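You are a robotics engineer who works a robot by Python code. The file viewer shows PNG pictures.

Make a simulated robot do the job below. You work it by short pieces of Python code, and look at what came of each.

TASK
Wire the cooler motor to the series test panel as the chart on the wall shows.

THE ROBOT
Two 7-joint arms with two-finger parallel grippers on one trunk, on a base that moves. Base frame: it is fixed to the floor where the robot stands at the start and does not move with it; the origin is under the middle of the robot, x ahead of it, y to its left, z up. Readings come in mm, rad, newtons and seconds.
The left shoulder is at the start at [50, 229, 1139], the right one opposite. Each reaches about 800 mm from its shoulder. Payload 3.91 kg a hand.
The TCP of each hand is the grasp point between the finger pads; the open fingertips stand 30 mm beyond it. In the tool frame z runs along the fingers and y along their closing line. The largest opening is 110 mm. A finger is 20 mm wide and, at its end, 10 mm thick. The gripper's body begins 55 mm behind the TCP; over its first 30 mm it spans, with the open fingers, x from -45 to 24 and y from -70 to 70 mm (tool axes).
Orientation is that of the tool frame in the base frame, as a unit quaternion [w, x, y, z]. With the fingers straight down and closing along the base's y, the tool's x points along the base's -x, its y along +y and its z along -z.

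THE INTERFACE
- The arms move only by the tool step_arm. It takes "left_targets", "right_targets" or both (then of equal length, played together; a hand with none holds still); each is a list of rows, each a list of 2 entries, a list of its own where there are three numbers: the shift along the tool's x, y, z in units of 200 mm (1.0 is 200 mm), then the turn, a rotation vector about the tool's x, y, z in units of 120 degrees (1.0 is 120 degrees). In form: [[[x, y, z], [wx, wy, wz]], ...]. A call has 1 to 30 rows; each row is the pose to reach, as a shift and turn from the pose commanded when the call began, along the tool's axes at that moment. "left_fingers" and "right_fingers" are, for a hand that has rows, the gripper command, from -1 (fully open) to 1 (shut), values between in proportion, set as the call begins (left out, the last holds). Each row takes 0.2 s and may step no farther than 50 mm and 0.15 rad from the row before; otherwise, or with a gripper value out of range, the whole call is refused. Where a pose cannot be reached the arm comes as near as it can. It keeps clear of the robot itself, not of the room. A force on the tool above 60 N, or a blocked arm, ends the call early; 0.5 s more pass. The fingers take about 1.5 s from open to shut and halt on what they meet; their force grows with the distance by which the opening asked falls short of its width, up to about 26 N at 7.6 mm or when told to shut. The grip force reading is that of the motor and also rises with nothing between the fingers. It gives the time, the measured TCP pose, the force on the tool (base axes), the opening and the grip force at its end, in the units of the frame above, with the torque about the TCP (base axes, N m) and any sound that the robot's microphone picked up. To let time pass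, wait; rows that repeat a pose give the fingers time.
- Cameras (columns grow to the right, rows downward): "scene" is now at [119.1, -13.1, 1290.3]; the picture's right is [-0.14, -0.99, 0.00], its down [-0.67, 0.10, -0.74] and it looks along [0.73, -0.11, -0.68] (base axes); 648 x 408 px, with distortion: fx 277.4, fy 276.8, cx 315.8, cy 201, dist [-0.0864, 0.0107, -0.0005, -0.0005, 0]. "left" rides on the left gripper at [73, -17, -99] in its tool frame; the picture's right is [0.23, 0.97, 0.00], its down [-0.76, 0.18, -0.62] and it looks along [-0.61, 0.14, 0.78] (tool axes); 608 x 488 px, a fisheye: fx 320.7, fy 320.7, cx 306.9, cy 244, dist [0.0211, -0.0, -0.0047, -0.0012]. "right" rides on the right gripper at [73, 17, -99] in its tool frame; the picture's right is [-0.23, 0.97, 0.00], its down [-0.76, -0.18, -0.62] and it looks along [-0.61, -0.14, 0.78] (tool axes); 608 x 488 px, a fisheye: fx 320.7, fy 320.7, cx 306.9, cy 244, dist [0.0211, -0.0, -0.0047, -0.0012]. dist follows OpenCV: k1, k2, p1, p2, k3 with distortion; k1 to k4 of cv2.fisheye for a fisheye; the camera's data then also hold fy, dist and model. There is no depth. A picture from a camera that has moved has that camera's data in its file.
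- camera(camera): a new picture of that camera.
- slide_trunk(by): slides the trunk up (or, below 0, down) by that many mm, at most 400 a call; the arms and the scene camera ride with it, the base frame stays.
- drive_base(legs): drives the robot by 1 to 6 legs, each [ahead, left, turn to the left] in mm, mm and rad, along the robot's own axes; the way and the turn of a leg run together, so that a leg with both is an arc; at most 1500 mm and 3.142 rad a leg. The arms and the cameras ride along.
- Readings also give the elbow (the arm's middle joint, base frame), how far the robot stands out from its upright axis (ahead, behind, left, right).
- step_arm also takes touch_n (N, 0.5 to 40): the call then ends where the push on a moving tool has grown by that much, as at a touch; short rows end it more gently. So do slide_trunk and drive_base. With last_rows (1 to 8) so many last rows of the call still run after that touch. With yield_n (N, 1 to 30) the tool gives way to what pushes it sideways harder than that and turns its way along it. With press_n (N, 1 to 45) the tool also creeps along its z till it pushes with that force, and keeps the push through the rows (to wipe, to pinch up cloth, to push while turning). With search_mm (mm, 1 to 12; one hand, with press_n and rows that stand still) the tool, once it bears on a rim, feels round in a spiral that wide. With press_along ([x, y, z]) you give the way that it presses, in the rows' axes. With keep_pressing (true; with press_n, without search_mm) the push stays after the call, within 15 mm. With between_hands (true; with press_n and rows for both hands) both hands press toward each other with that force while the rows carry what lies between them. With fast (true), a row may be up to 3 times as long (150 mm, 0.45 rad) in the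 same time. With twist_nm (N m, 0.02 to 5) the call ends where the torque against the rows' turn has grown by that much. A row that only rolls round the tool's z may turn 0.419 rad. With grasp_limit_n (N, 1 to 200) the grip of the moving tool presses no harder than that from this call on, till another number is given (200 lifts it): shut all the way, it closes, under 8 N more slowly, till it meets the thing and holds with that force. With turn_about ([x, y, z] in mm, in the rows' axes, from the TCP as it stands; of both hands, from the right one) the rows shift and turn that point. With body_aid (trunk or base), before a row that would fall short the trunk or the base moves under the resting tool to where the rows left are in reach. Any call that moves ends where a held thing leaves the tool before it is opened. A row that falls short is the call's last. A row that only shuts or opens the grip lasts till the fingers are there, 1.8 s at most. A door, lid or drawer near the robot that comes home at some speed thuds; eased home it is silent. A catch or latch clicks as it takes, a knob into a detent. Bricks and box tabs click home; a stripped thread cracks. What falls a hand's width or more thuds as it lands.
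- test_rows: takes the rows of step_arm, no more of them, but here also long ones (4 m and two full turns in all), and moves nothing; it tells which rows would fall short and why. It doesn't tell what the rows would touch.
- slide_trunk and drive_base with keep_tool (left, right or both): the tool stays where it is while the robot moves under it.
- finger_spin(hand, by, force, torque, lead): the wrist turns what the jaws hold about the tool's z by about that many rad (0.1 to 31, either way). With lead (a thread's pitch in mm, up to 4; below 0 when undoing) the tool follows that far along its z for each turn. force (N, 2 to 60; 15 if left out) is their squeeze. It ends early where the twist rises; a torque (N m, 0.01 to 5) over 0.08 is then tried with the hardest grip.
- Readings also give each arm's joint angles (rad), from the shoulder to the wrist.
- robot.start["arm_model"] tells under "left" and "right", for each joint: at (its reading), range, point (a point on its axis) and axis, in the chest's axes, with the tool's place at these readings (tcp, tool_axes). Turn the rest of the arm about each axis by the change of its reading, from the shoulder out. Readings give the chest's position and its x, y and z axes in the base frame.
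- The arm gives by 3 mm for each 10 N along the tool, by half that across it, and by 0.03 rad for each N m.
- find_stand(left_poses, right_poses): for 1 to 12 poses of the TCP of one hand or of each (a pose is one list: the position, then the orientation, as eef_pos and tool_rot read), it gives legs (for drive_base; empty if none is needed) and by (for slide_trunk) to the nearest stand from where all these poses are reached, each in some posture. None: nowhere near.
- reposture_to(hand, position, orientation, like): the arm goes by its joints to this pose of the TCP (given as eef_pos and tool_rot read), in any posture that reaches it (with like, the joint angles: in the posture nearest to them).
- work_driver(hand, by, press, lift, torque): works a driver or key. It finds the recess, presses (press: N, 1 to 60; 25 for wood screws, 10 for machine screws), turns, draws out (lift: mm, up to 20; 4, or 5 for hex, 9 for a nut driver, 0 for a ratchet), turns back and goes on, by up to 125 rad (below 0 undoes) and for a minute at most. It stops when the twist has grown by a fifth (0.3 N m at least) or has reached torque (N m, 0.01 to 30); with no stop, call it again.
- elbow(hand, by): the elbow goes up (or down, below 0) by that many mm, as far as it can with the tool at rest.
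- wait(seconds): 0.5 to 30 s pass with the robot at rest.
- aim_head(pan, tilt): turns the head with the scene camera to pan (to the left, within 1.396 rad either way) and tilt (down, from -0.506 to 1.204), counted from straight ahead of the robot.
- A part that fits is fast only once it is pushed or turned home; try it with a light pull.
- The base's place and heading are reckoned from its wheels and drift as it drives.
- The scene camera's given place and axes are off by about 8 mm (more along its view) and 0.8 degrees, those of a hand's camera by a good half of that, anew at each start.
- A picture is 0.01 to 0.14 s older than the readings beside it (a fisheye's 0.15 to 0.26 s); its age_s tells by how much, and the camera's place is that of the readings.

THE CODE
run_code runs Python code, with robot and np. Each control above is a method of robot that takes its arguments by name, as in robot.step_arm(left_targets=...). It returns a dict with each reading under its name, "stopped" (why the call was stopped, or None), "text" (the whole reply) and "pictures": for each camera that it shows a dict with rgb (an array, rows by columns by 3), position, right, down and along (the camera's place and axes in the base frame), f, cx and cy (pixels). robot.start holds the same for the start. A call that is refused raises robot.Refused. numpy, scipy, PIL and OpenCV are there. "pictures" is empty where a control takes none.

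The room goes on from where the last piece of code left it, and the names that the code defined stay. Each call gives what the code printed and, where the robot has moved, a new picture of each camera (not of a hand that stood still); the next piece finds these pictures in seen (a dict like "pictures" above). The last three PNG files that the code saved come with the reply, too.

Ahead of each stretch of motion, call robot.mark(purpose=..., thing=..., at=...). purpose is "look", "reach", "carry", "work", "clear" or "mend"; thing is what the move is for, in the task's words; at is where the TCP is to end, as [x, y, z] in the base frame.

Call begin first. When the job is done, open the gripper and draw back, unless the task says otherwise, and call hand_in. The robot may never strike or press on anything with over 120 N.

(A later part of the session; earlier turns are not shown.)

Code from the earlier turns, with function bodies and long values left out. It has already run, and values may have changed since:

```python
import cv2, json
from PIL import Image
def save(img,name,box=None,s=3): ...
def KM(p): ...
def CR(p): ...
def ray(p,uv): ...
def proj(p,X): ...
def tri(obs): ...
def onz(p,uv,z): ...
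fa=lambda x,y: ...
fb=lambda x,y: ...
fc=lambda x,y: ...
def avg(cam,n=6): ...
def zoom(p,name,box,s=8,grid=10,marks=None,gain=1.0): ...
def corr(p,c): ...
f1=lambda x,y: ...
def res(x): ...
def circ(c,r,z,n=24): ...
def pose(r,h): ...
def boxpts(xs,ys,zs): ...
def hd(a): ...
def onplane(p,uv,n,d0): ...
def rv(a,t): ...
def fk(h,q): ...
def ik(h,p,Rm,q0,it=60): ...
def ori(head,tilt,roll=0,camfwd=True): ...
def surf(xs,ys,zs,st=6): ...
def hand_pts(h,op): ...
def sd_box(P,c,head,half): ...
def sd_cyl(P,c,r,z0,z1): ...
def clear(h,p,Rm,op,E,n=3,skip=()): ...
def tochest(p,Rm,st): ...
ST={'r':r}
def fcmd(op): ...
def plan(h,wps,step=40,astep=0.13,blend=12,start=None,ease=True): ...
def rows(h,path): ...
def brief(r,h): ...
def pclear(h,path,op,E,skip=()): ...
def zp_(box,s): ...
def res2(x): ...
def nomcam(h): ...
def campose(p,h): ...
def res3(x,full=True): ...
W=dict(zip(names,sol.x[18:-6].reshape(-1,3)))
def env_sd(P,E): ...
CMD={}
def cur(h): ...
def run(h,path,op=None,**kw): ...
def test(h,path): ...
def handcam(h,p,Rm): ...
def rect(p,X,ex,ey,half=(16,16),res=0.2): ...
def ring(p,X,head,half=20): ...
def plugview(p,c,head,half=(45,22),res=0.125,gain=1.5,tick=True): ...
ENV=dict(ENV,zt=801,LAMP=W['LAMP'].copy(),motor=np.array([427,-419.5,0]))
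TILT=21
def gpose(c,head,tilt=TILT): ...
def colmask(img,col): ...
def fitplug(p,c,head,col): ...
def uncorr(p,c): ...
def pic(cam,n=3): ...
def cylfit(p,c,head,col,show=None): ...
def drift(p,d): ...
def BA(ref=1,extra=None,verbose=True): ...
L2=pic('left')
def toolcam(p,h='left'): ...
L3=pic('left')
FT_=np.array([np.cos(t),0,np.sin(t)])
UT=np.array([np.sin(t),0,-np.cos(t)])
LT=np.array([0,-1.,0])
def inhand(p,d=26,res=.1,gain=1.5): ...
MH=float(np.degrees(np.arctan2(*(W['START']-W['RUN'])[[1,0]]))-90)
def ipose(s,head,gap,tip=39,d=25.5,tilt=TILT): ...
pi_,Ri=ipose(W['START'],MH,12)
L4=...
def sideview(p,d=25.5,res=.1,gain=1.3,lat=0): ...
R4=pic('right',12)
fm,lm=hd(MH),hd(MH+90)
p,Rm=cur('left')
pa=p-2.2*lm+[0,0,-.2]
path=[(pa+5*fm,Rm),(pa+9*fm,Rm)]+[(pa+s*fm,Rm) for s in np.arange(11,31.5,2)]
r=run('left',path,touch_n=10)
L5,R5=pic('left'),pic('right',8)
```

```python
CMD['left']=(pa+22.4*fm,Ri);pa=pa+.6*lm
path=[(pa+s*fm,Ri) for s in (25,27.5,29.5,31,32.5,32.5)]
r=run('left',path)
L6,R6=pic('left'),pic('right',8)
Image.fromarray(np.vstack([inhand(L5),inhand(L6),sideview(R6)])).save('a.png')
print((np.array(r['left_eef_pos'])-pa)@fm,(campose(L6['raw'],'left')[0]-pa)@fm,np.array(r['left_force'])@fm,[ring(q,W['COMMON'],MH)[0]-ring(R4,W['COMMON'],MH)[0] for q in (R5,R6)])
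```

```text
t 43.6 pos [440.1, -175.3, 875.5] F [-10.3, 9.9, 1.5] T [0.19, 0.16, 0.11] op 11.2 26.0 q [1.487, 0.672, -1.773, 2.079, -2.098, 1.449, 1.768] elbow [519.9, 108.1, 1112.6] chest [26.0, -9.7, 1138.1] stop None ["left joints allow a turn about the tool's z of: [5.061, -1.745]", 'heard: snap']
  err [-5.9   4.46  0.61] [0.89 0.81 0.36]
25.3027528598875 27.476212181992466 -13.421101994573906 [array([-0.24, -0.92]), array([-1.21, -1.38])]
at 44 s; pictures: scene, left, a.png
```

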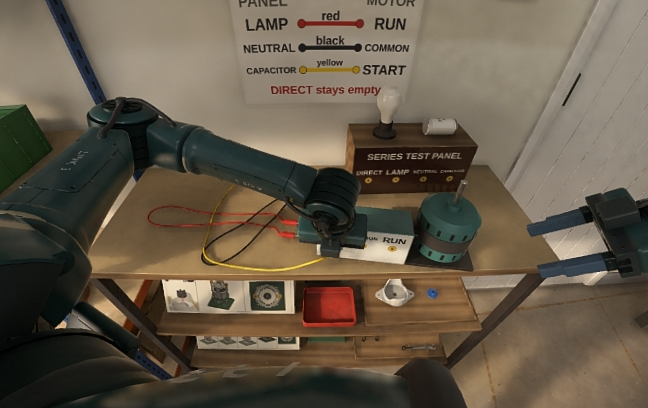

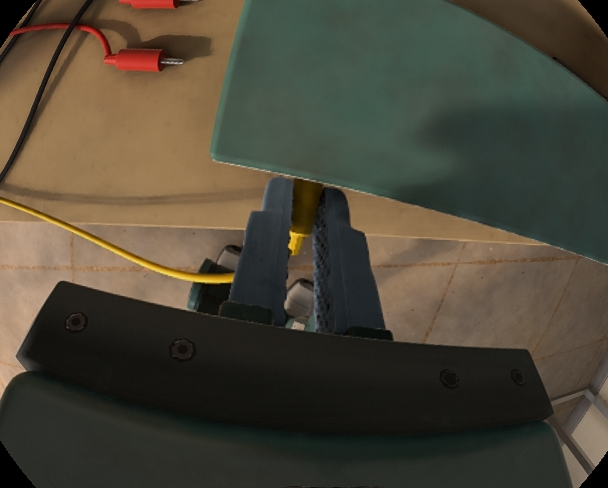

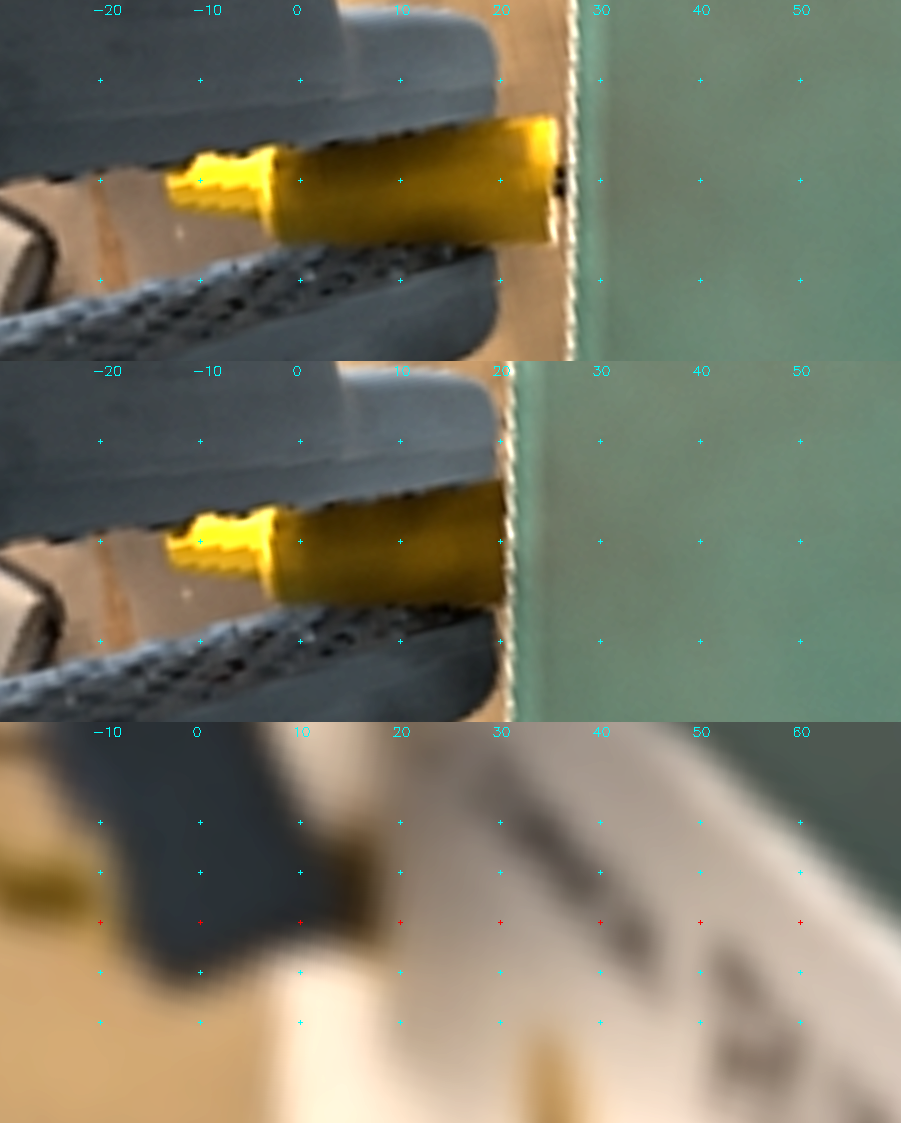

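```python
pa=pa+1.0*lm
path=[(pa+s*fm,Ri) for s in (28,24.5,24.5,24.5)]
r=run('left',path)
L7=pic('left')
Image.fromarray(np.vstack([inhand(L6),inhand(L7)])).save('a.png')
print((np.array(r['left_eef_pos'])-pa)@fm,np.array(r['left_force'])@fm)
print([cylfit(q,W['red1']*[1,1,0]+[0,0,805.5],-112,'red') for q in (L5,L7)])
```

```text
t 44.6 pos [440.2, -176.6, 875.6] F [3.4, 1.0, -2.0] T [-0.02, -0.05, 0.04] op 11.2 26.0 q [1.484, 0.675, -1.777, 2.098, -2.129, 1.454, 1.785] elbow [520.3, 107.5, 1114.6] chest [26.6, -10.1, 1139.0] stop None ["left joints allow a turn about the tool's z of: [5.061, -1.745]"]
  err [ 1.12 -0.98  0.71] [ 0.14 -0.23  0.03]
25.919307778666546 2.7064215149956
[(array([ 545.58, -106.9 ,  805.5 ]), np.float64(-112.26112474145478)), (array([ 546.53, -108.07,  805.5 ]), np.float64(-112.51633748368646))]
at 45 s; pictures: scene, a.png
```

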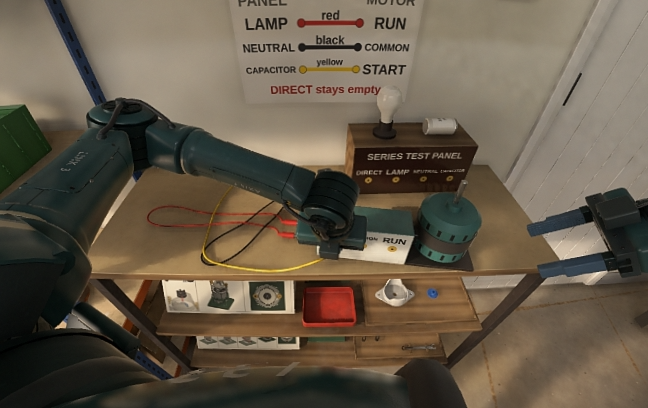

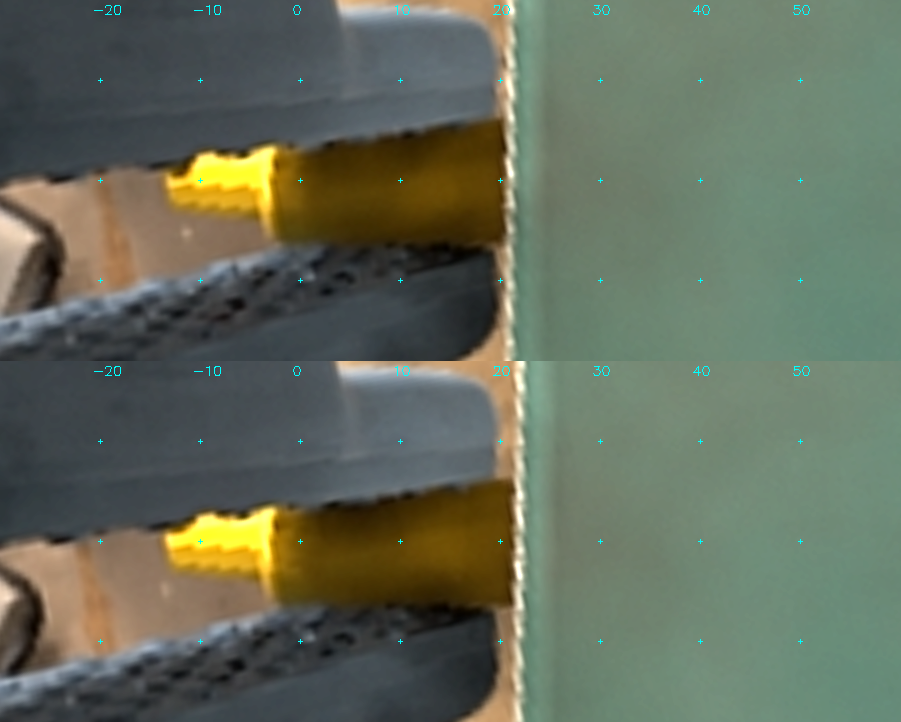

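```python
def gpose(c,head,tilt=TILT): return np.array([c[0],c[1],831.6])-11.5*hd(head),ori(head,tilt)
def release(name):
    p,Rm=cur('left');robot.mark(purpose="clear",thing=name,at=(p-60*Rm[:,2]).tolist());return run('left',[(p+1.2*(Rm@FT_),Rm)],30)
c,hh=cylfit(L2,W['blk1']*[1,1,0]+[0,0,805.5],-59,'blk');print(c,hh)
pg,Rg=gpose(c,hh);pre=pg-45*Rg[:,2]
p,Rm=cur('left')
path=plan('left',[(p-50*Rm[:,2],Rm),([440,-135,955],ori(-30,TILT)),([560,-130,950],ori(-50,TILT)),(pre,Rg)],step=38,blend=15);pclear('left',path,30,ENV)
if test('left',path):
    release("yellow lead's plug in START")
    robot.mark(purpose="reach",thing="black lead's plug",at=pg.tolist())
    r=run('left',path)
    L1=pic('left');ims=[];c,hh=cylfit(L1,c,hh,'blk',ims);print(c,hh,campose(L1['raw'],'left')[0]-pre)
    Image.fromarray(plugview(L1,c,hh,res=.1)).save('a.png')
```

```text
[ 663.01 -187.98  805.5 ] -60.38080086119364
11 rows; clear [(10.6, 'fing', 'box', 0), (43.0, 'fing', 'table', 10), (49.8, 'body', 'box', 10), (99.3, 'fing', 'panel', 10), (102.7, 'cam', 'panel', 10)]
every row is in reach
t 45.5 pos [440.2, -175.8, 876.1] F [-0.9, -0.6, -0.2] T [0.01, 0.01, 0.03] op 30.4 0.1 q [1.484, 0.677, -1.777, 2.098, -2.126, 1.452, 1.782] elbow [520.3, 107.5, 1114.6] chest [26.2, -10.0, 1139.0] stop None ["left joints allow a turn about the tool's z of: [5.061, -1.745]"]
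  err [0.02 0.3  1.21] [ 0.23  0.1  -0.09]
t 48.2 pos [649.9, -164.1, 873.6] F [-0.3, -0.3, -0.3] T [-0.02, 0.02, -0.01] op 30.4 0.1 q [1.484, 0.88, -1.716, 1.478, -1.71, 1.005, 0.29] elbow [517.9, 168.5, 1117.3] chest [25.9, -11.1, 1137.9] stop None ["left joints allow a turn about the tool's z of: [3.316, -2.618]"]
  err [ 0.54 -0.14 -0.01] [0.21 0.23 0.09]
[ 661.15 -189.63  805.5 ] -63.53944652375147 [1.84 0.5  0.11]
at 48 s; pictures: scene, left, a.png
```

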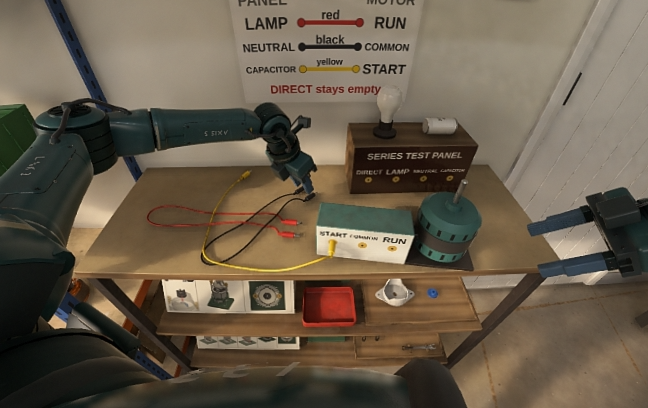

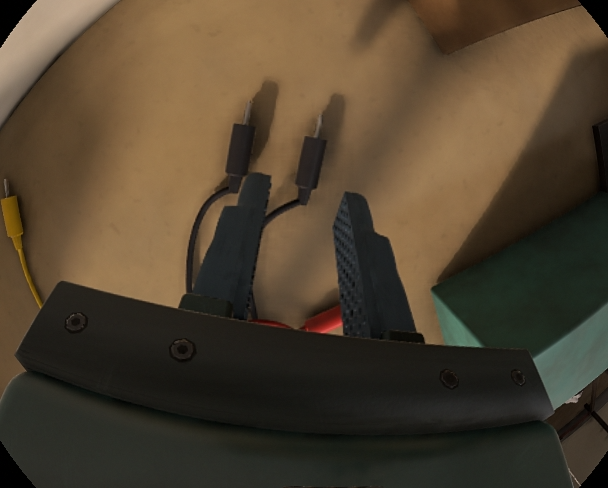

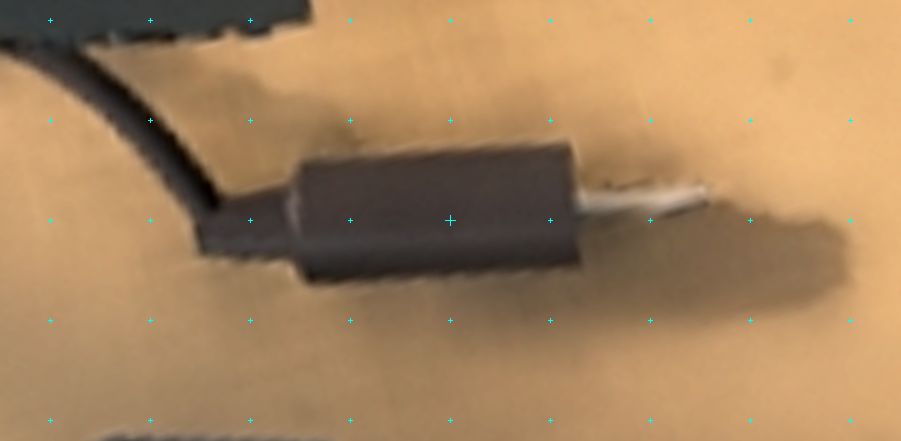

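```python
def cmdcam(p,h='left'):
    c=handcam(h,*cur(h));c['rgb']=p['rgb'];return c
u=proj(L1,c-1.0*hd(hh)+.8*hd(hh+90));c=onz(cmdcam(L1),u,805.5);hh=-59.8;print(c)
Image.fromarray(plugview(cmdcam(L1),c,hh,res=.1)).save('b.png')
def grab(c,hh):
    pg,Rg=gpose(c,hh)
    path=plan('left',[(pg+[0,0,16]-2*hd(hh),Rg),(pg,Rg)],step=14,blend=4)
    r=run('left',path)
    if r['stopped'] or np.linalg.norm(r['left_force'])>6: return None
    r=run('left',[(pg,Rg)],0)
    return pic('left')
Lg=grab(c,hh)
Image.fromarray(np.vstack([inhand(L3),inhand(Lg)])).save('a.png')
```

```text
[ 659.68 -189.06  805.5 ]
t 49.6 pos [654.0, -178.7, 831.6] F [0.4, 0.0, 0.0] T [0.04, 0.03, -0.01] op 30.4 0.0 q [1.403, 0.801, -1.724, 1.37, -1.737, 0.93, 0.286] elbow [516.3, 150.7, 1097.8] chest [25.9, -11.1, 1137.9] stop None ["left joints allow a turn about the tool's z of: [3.316, -2.793]"]
  err [ 0.1   0.42 -0.  ] [0.2  0.16 0.04]
t 50.3 pos [654.1, -178.7, 831.6] F [-0.1, 0.7, 0.1] T [0.0, -0.02, -0.01] op 11.5 25.9 q [1.403, 0.801, -1.724, 1.37, -1.737, 0.93, 0.286] elbow [516.3, 150.7, 1097.8] chest [26.0, -11.1, 1137.9] stop None ["left joints allow a turn about the tool's z of: [3.316, -2.793]"]
  err [0.2  0.42 0.  ] [0.2  0.16 0.04]
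at 50 s; pictures: scene, left, b.png, a.png
```

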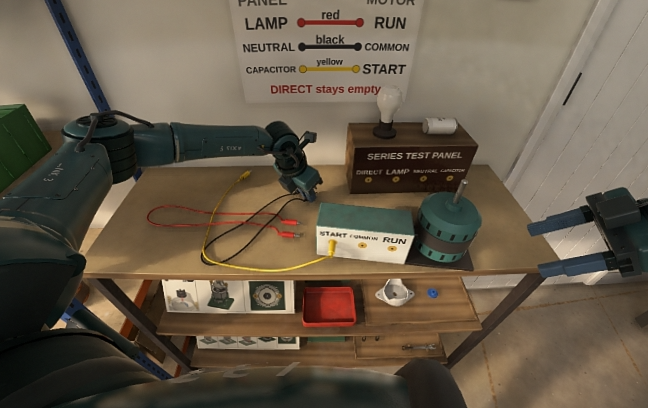

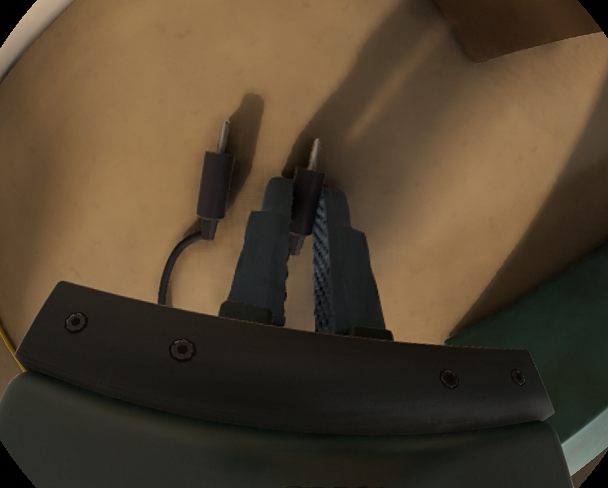

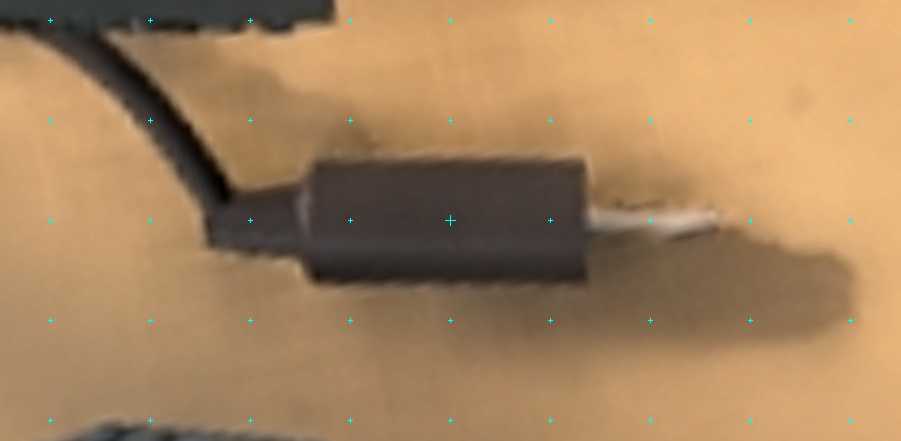

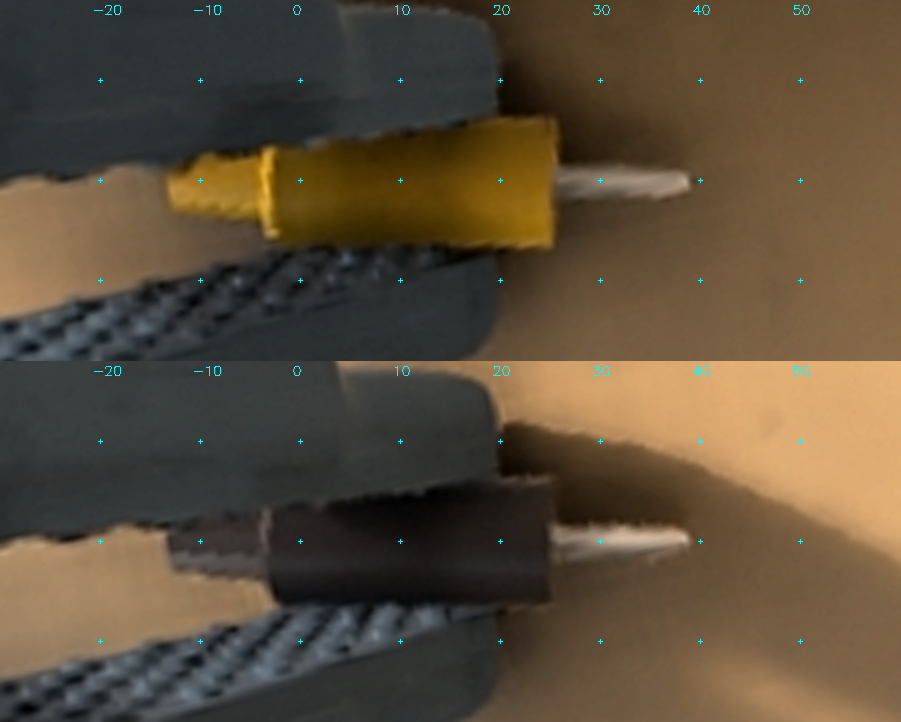

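```python
def tomotor(k,name,off):
    pi_,Ri=ipose(W[k]+off,MH,10)
    p,Rm=cur('left');h0=np.degrees(np.arctan2(Rm[1,0],Rm[0,0]))
    s=ipose(W['START'],MH,10)[0]
    w=[(p+[-5,5,55],Rm)]
    if p[0]>600:w+=[([545,-100,915],ori((h0+MH)/2,TILT))]
    w+=[(s+45*lm-12*fm+[0,0,35],ori(MH+(h0-MH)*.2,TILT)),(pi_+25*lm-18*fm+[0,0,15],Ri),(pi_,Ri)]
    path=plan('left',w,step=32,blend=15);pclear('left',path[1:],13,ENV)
    if test('left',path):
        robot.mark(purpose="carry",thing=name,at=(pi_+23.5*fm).tolist());return run('left',path)
r=tomotor('COMMON',"black lead's plug to COMMON",-1.2*lm+1*fm)
L4,R4=pic('left'),pic('right',12)
Image.fromarray(np.vstack([inhand(Lg),inhand(L4,gain=1.1),sideview(R4)])).save('a.png')
```

```text
14 rows; clear [(12.1, 'fing', 'box', 7), (38.0, 'fing', 'table', 0), (40.9, 'body', 'box', 0), (91.1, 'cam', 'panel', 0), (92.0, 'fing', 'panel', 0)]
every row is in reach
t 53.8 pos [395.3, -222.1, 874.8] F [0.6, -0.5, -0.4] T [-0.04, -0.02, 0.02] op 11.5 25.7 q [1.449, 0.471, -1.724, 2.016, -2.112, 1.534, 1.874] elbow [506.9, 44.4, 1099.0] chest [26.2, -9.0, 1137.2] stop None ["left joints allow a turn about the tool's z of: [5.061, -1.571]"]
  err [ 0.2  -0.11 -0.25] [ 0.03  0.14 -0.24]
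at 54 s; pictures: scene, left, a.png
```

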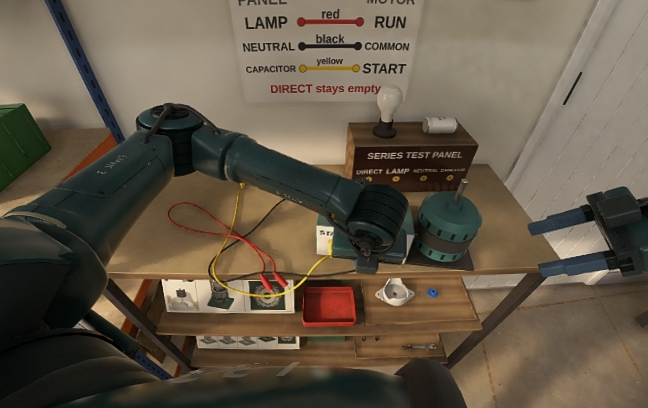

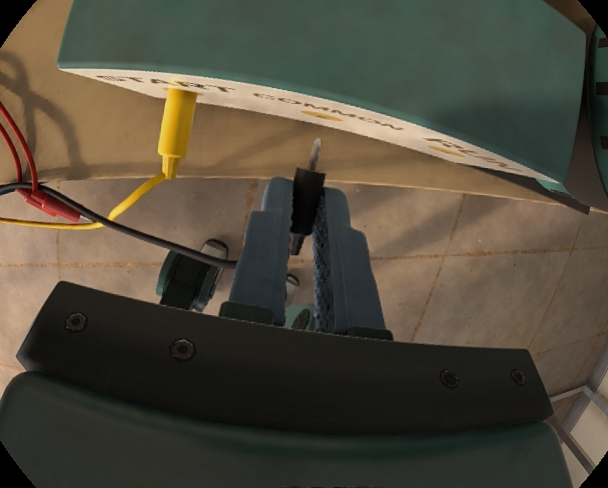

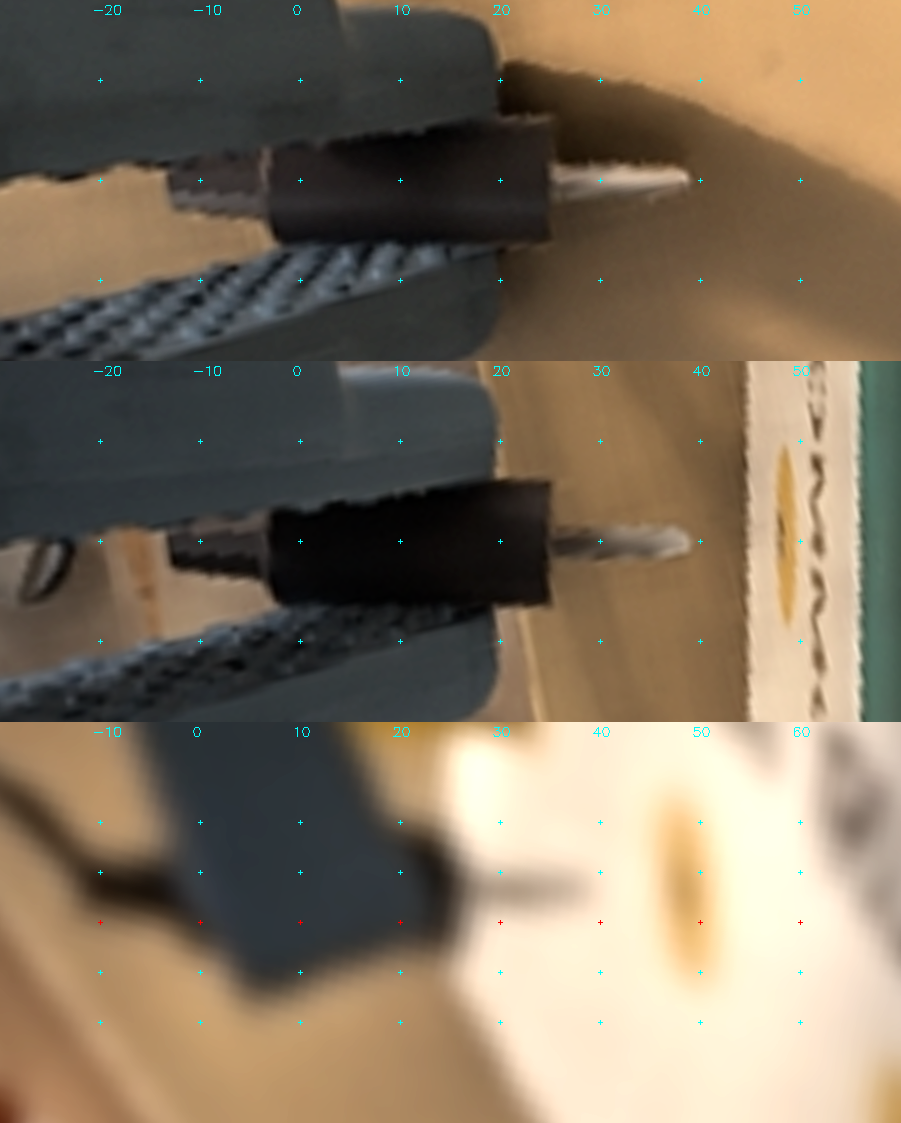

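```python
S4=pic('scene',8);L4=pic('left',8)
print(np.abs(S4['rgb'][195:305,160:340].astype(int)-seen['scene']['rgb'][195:305,160:340]).max())
zoom(S4,'a.png',(155,170,385,315),7,gain=1.4)
zoom(L4,'b.png',(0,50,250,290),6,gain=1.6)
im=zoom(R4,None,(290,90,440,215),10,gain=1.5,grid=0);Image.fromarray(im[::-1,::-1]).save('c.png')
```

```text
3
at 54 s; pictures: a.png, b.png, c.png
```

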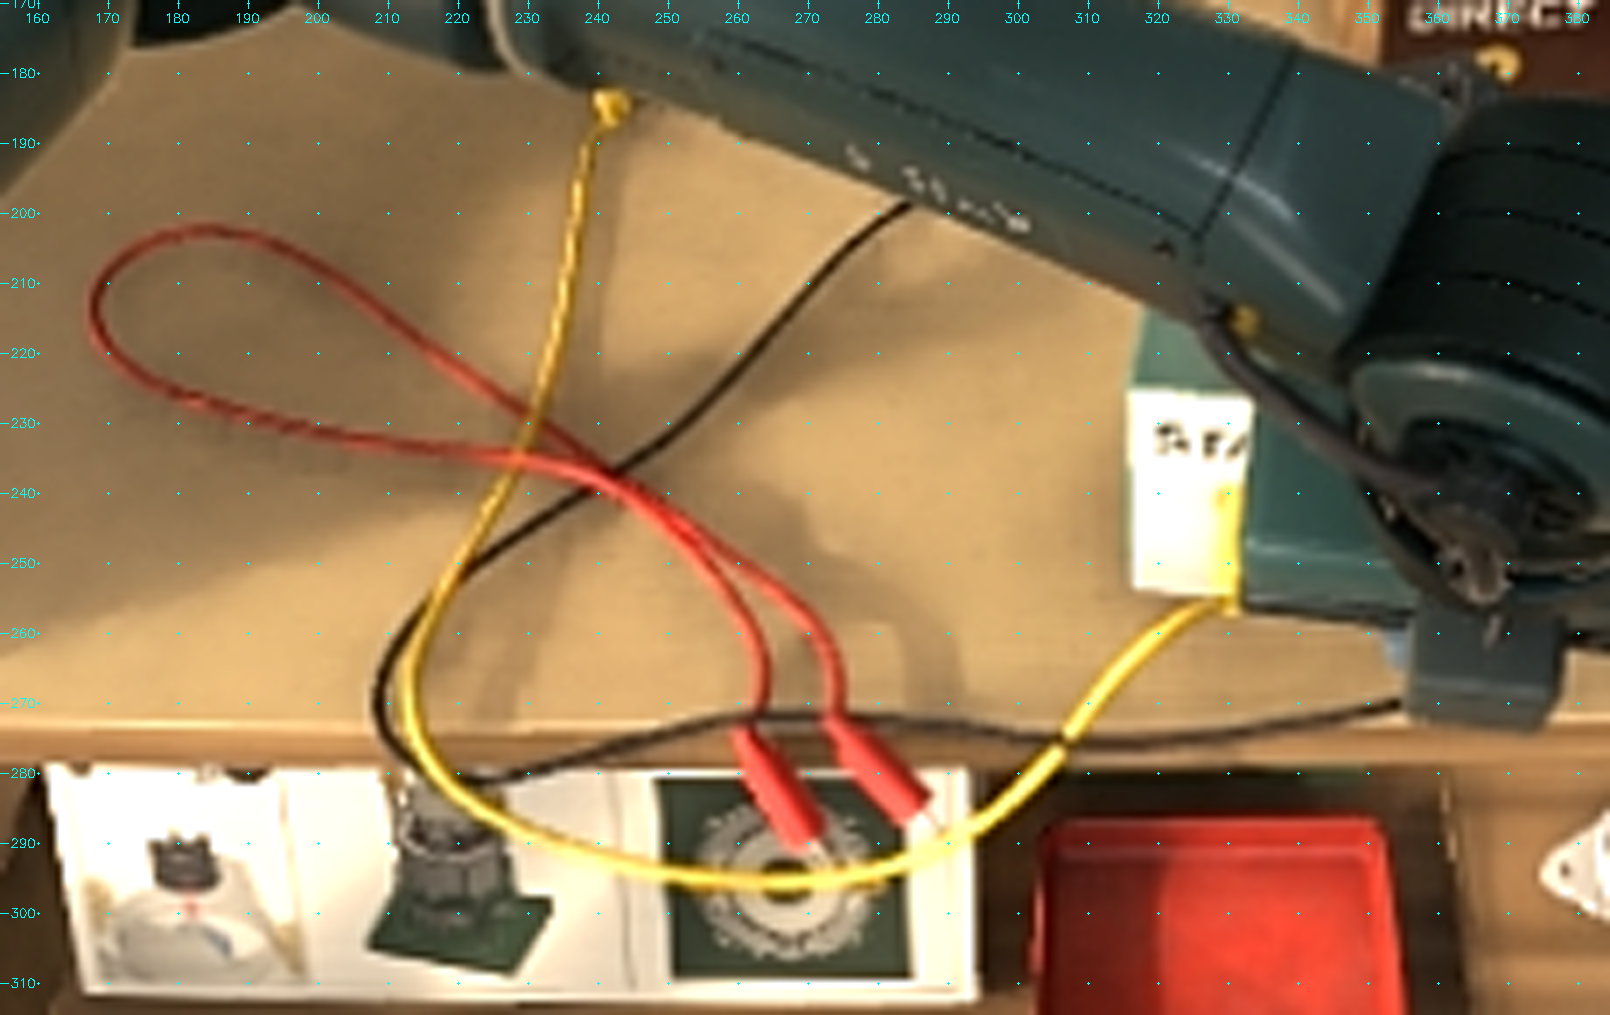

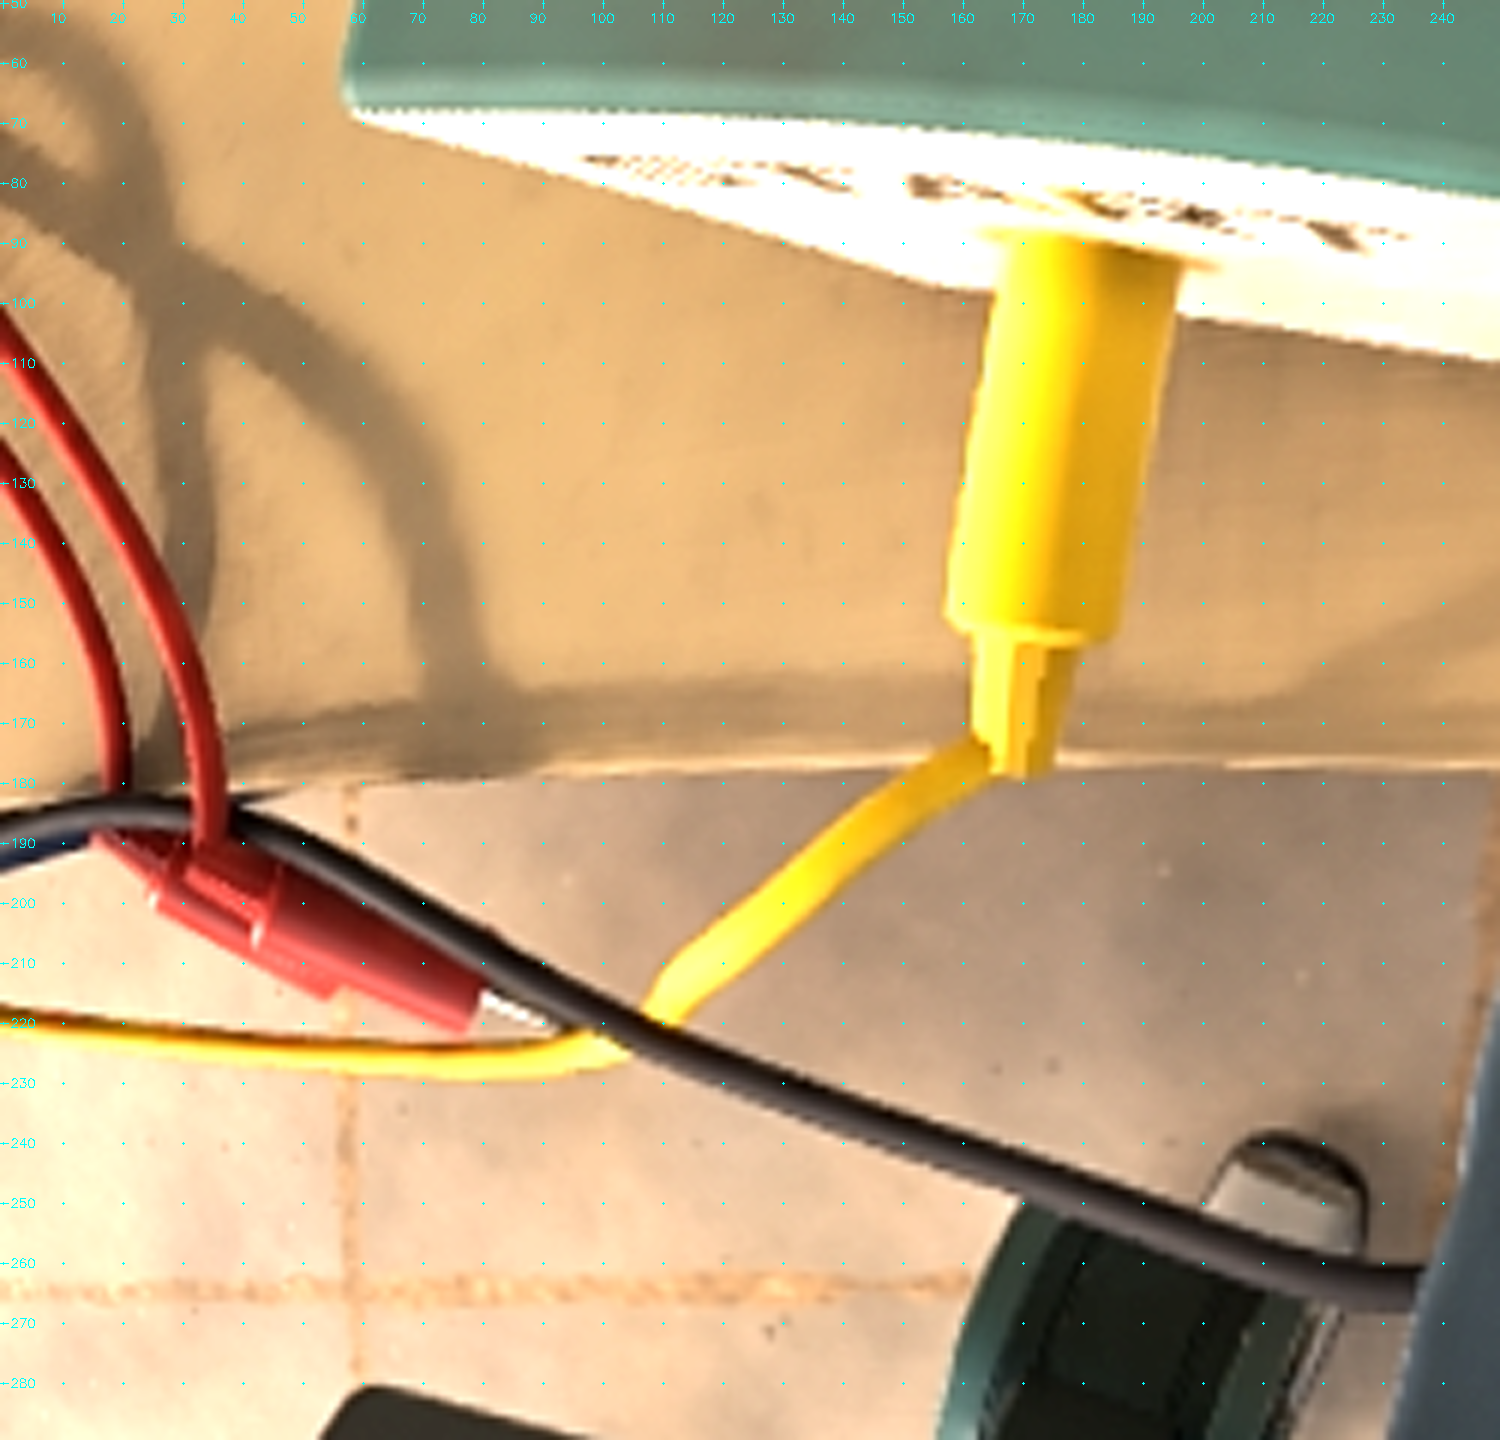

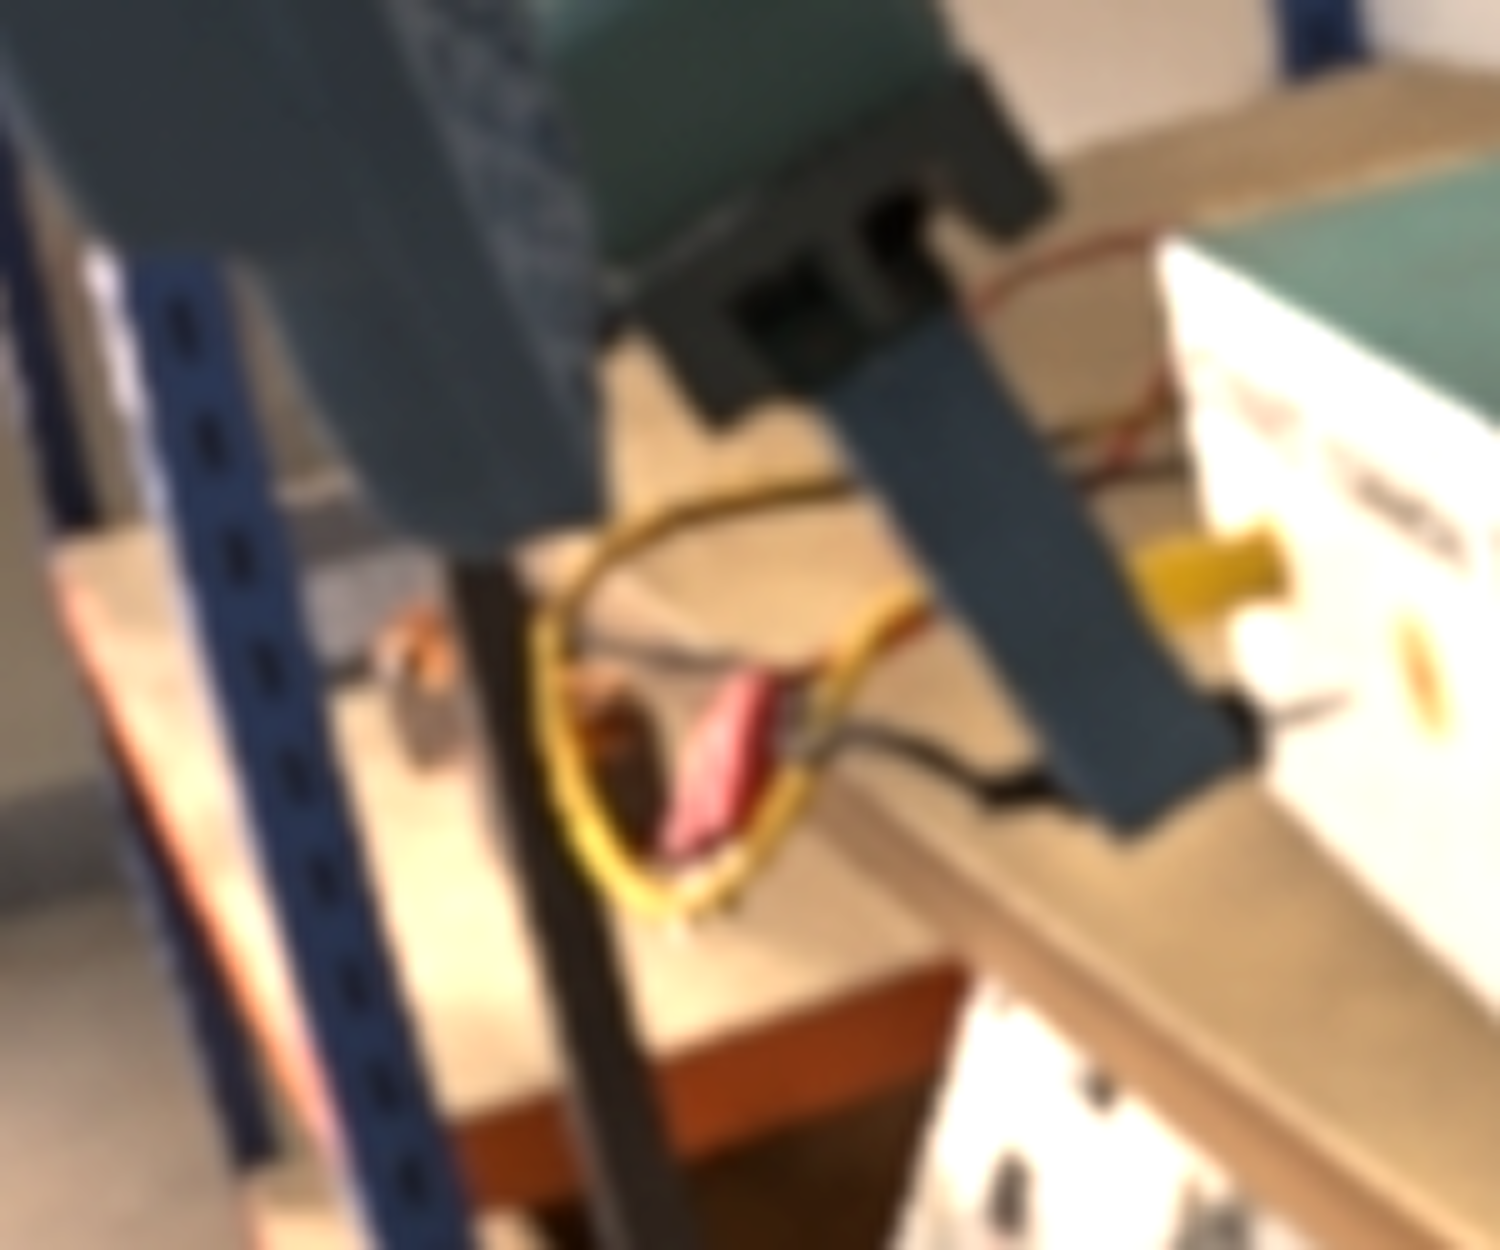

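```python
def insert(name,sock_fwd,dl,dz,face=25.3,over=6.8):
    p,Rm=cur('left');f,l=Rm@FT_,Rm@LT;pa=p+dl*l+dz*(Rm@UT);home=sock_fwd-face-1.4
    robot.mark(purpose="work",thing=name,at=(pa+home*f).tolist())
    path=[(pa+s*f,Rm) for s in np.linspace(3.5,home+over,int((home+over)/2.8))]
    r=run('left',path+[path[-1]],touch_n=19);print('axial',np.array(r['left_force'])@f,'lat',np.array(r['left_force'])@l,'went',(np.array(r['left_eef_pos'])-pa)@f,'home',home)
    ST['ins']=(pa,f,Rm,home)
    if 'snap' not in r['text'] or r['stopped']: return False
    F=-np.array(r['left_force'])@f;s=home+over-F/2.05-1.5
    r=run('left',[(pa+x*f,Rm) for x in (s+3.5,s,s,s)]);print('pull',np.array(r['left_force'])@f,'lat',np.array(r['left_force'])@l,'went',(np.array(r['left_eef_pos'])-pa)@f);return True
print(insert("black lead's plug into COMMON",48.6,.8,0))
L7=pic('left');Image.fromarray(np.vstack([inhand(L6),inhand(L7)])).save('a.png')
```

```text
t 56.2 pos [417.3, -230.8, 874.9] F [-8.7, 5.2, 0.4] T [0.13, 0.19, 0.07] op 11.5 26.1 q [1.452, 0.485, -1.714, 1.943, -2.091, 1.497, 1.792] elbow [508.8, 49.2, 1099.3] chest [25.1, -9.2, 1135.7] stop None ["left joints allow a turn about the tool's z of: [5.061, -1.745]", 'heard: snap']
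  err [-4.37  2.05 -0.15] [ 0.28  0.69 -0.33]
axial -10.059072323936904 lat 1.2430060264562652 went 23.86953340248709 home 21.900000000000002
t 57.1 pos [417.0, -230.8, 874.4] F [1.5, -1.2, -1.0] T [-0.02, -0.02, -0.01] op 11.4 25.7 q [1.45, 0.483, -1.716, 1.953, -2.11, 1.504, 1.81] elbow [510.5, 49.3, 1100.4] chest [26.3, -10.6, 1136.8] stop None ["left joints allow a turn about the tool's z of: [5.061, -1.745]"]
  err [ 1.19 -0.54 -0.65] [-0.17 -0.05 -0.03]
pull 1.8568866856701876 lat -0.49190632907169063 went 23.59509294530079
True
at 57 s; pictures: scene, left, a.png
```

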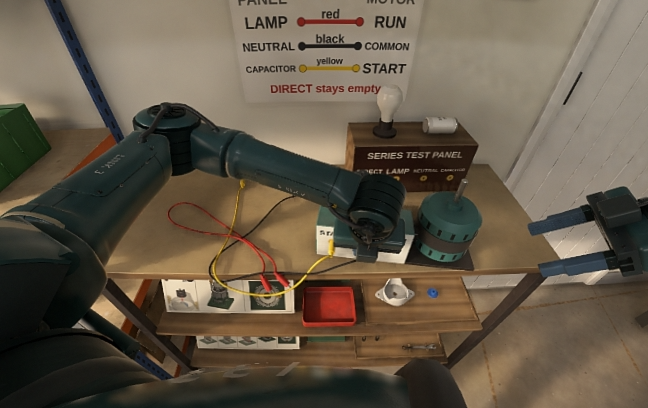

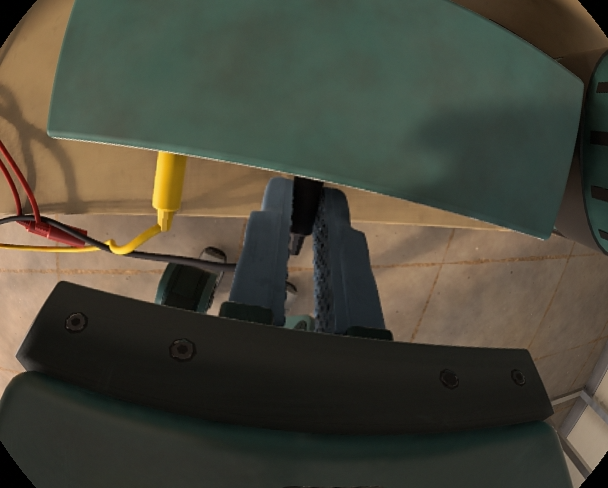

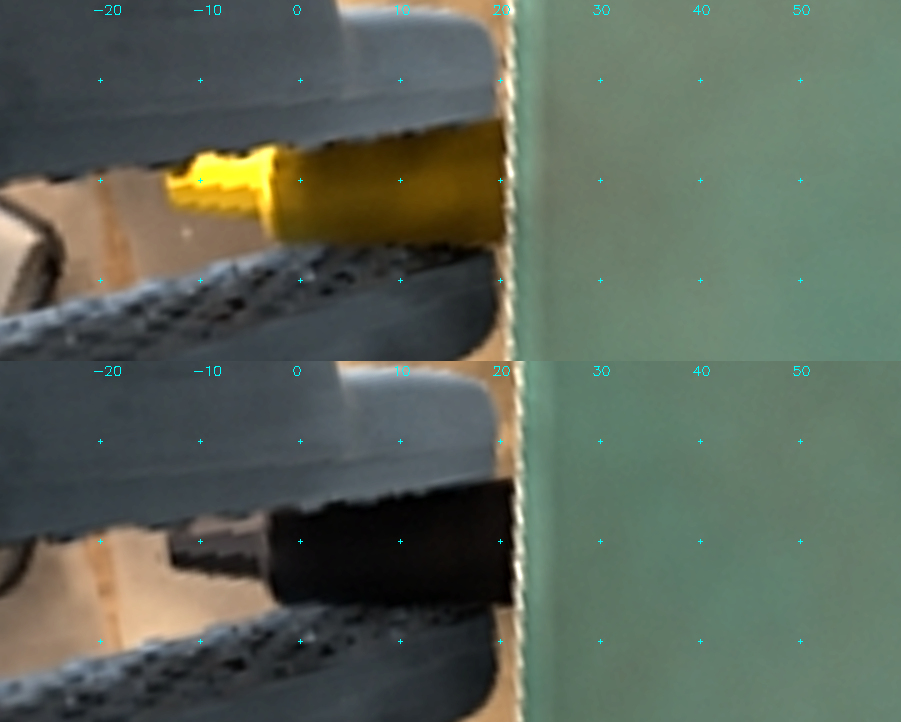

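```python
S7,L7,R7=pic('scene',8),pic('left',6),pic('right',8)
zoom(S7,'a.png',(225,215,345,310),12,gain=1.2)
zoom(L7,'b.png',(0,130,150,270),9,gain=1.5)
zoom(R7,'c.png',(330,105,410,165),14,gain=1.3)
```

```text
at 57 s; pictures: a.png, b.png, c.png
```

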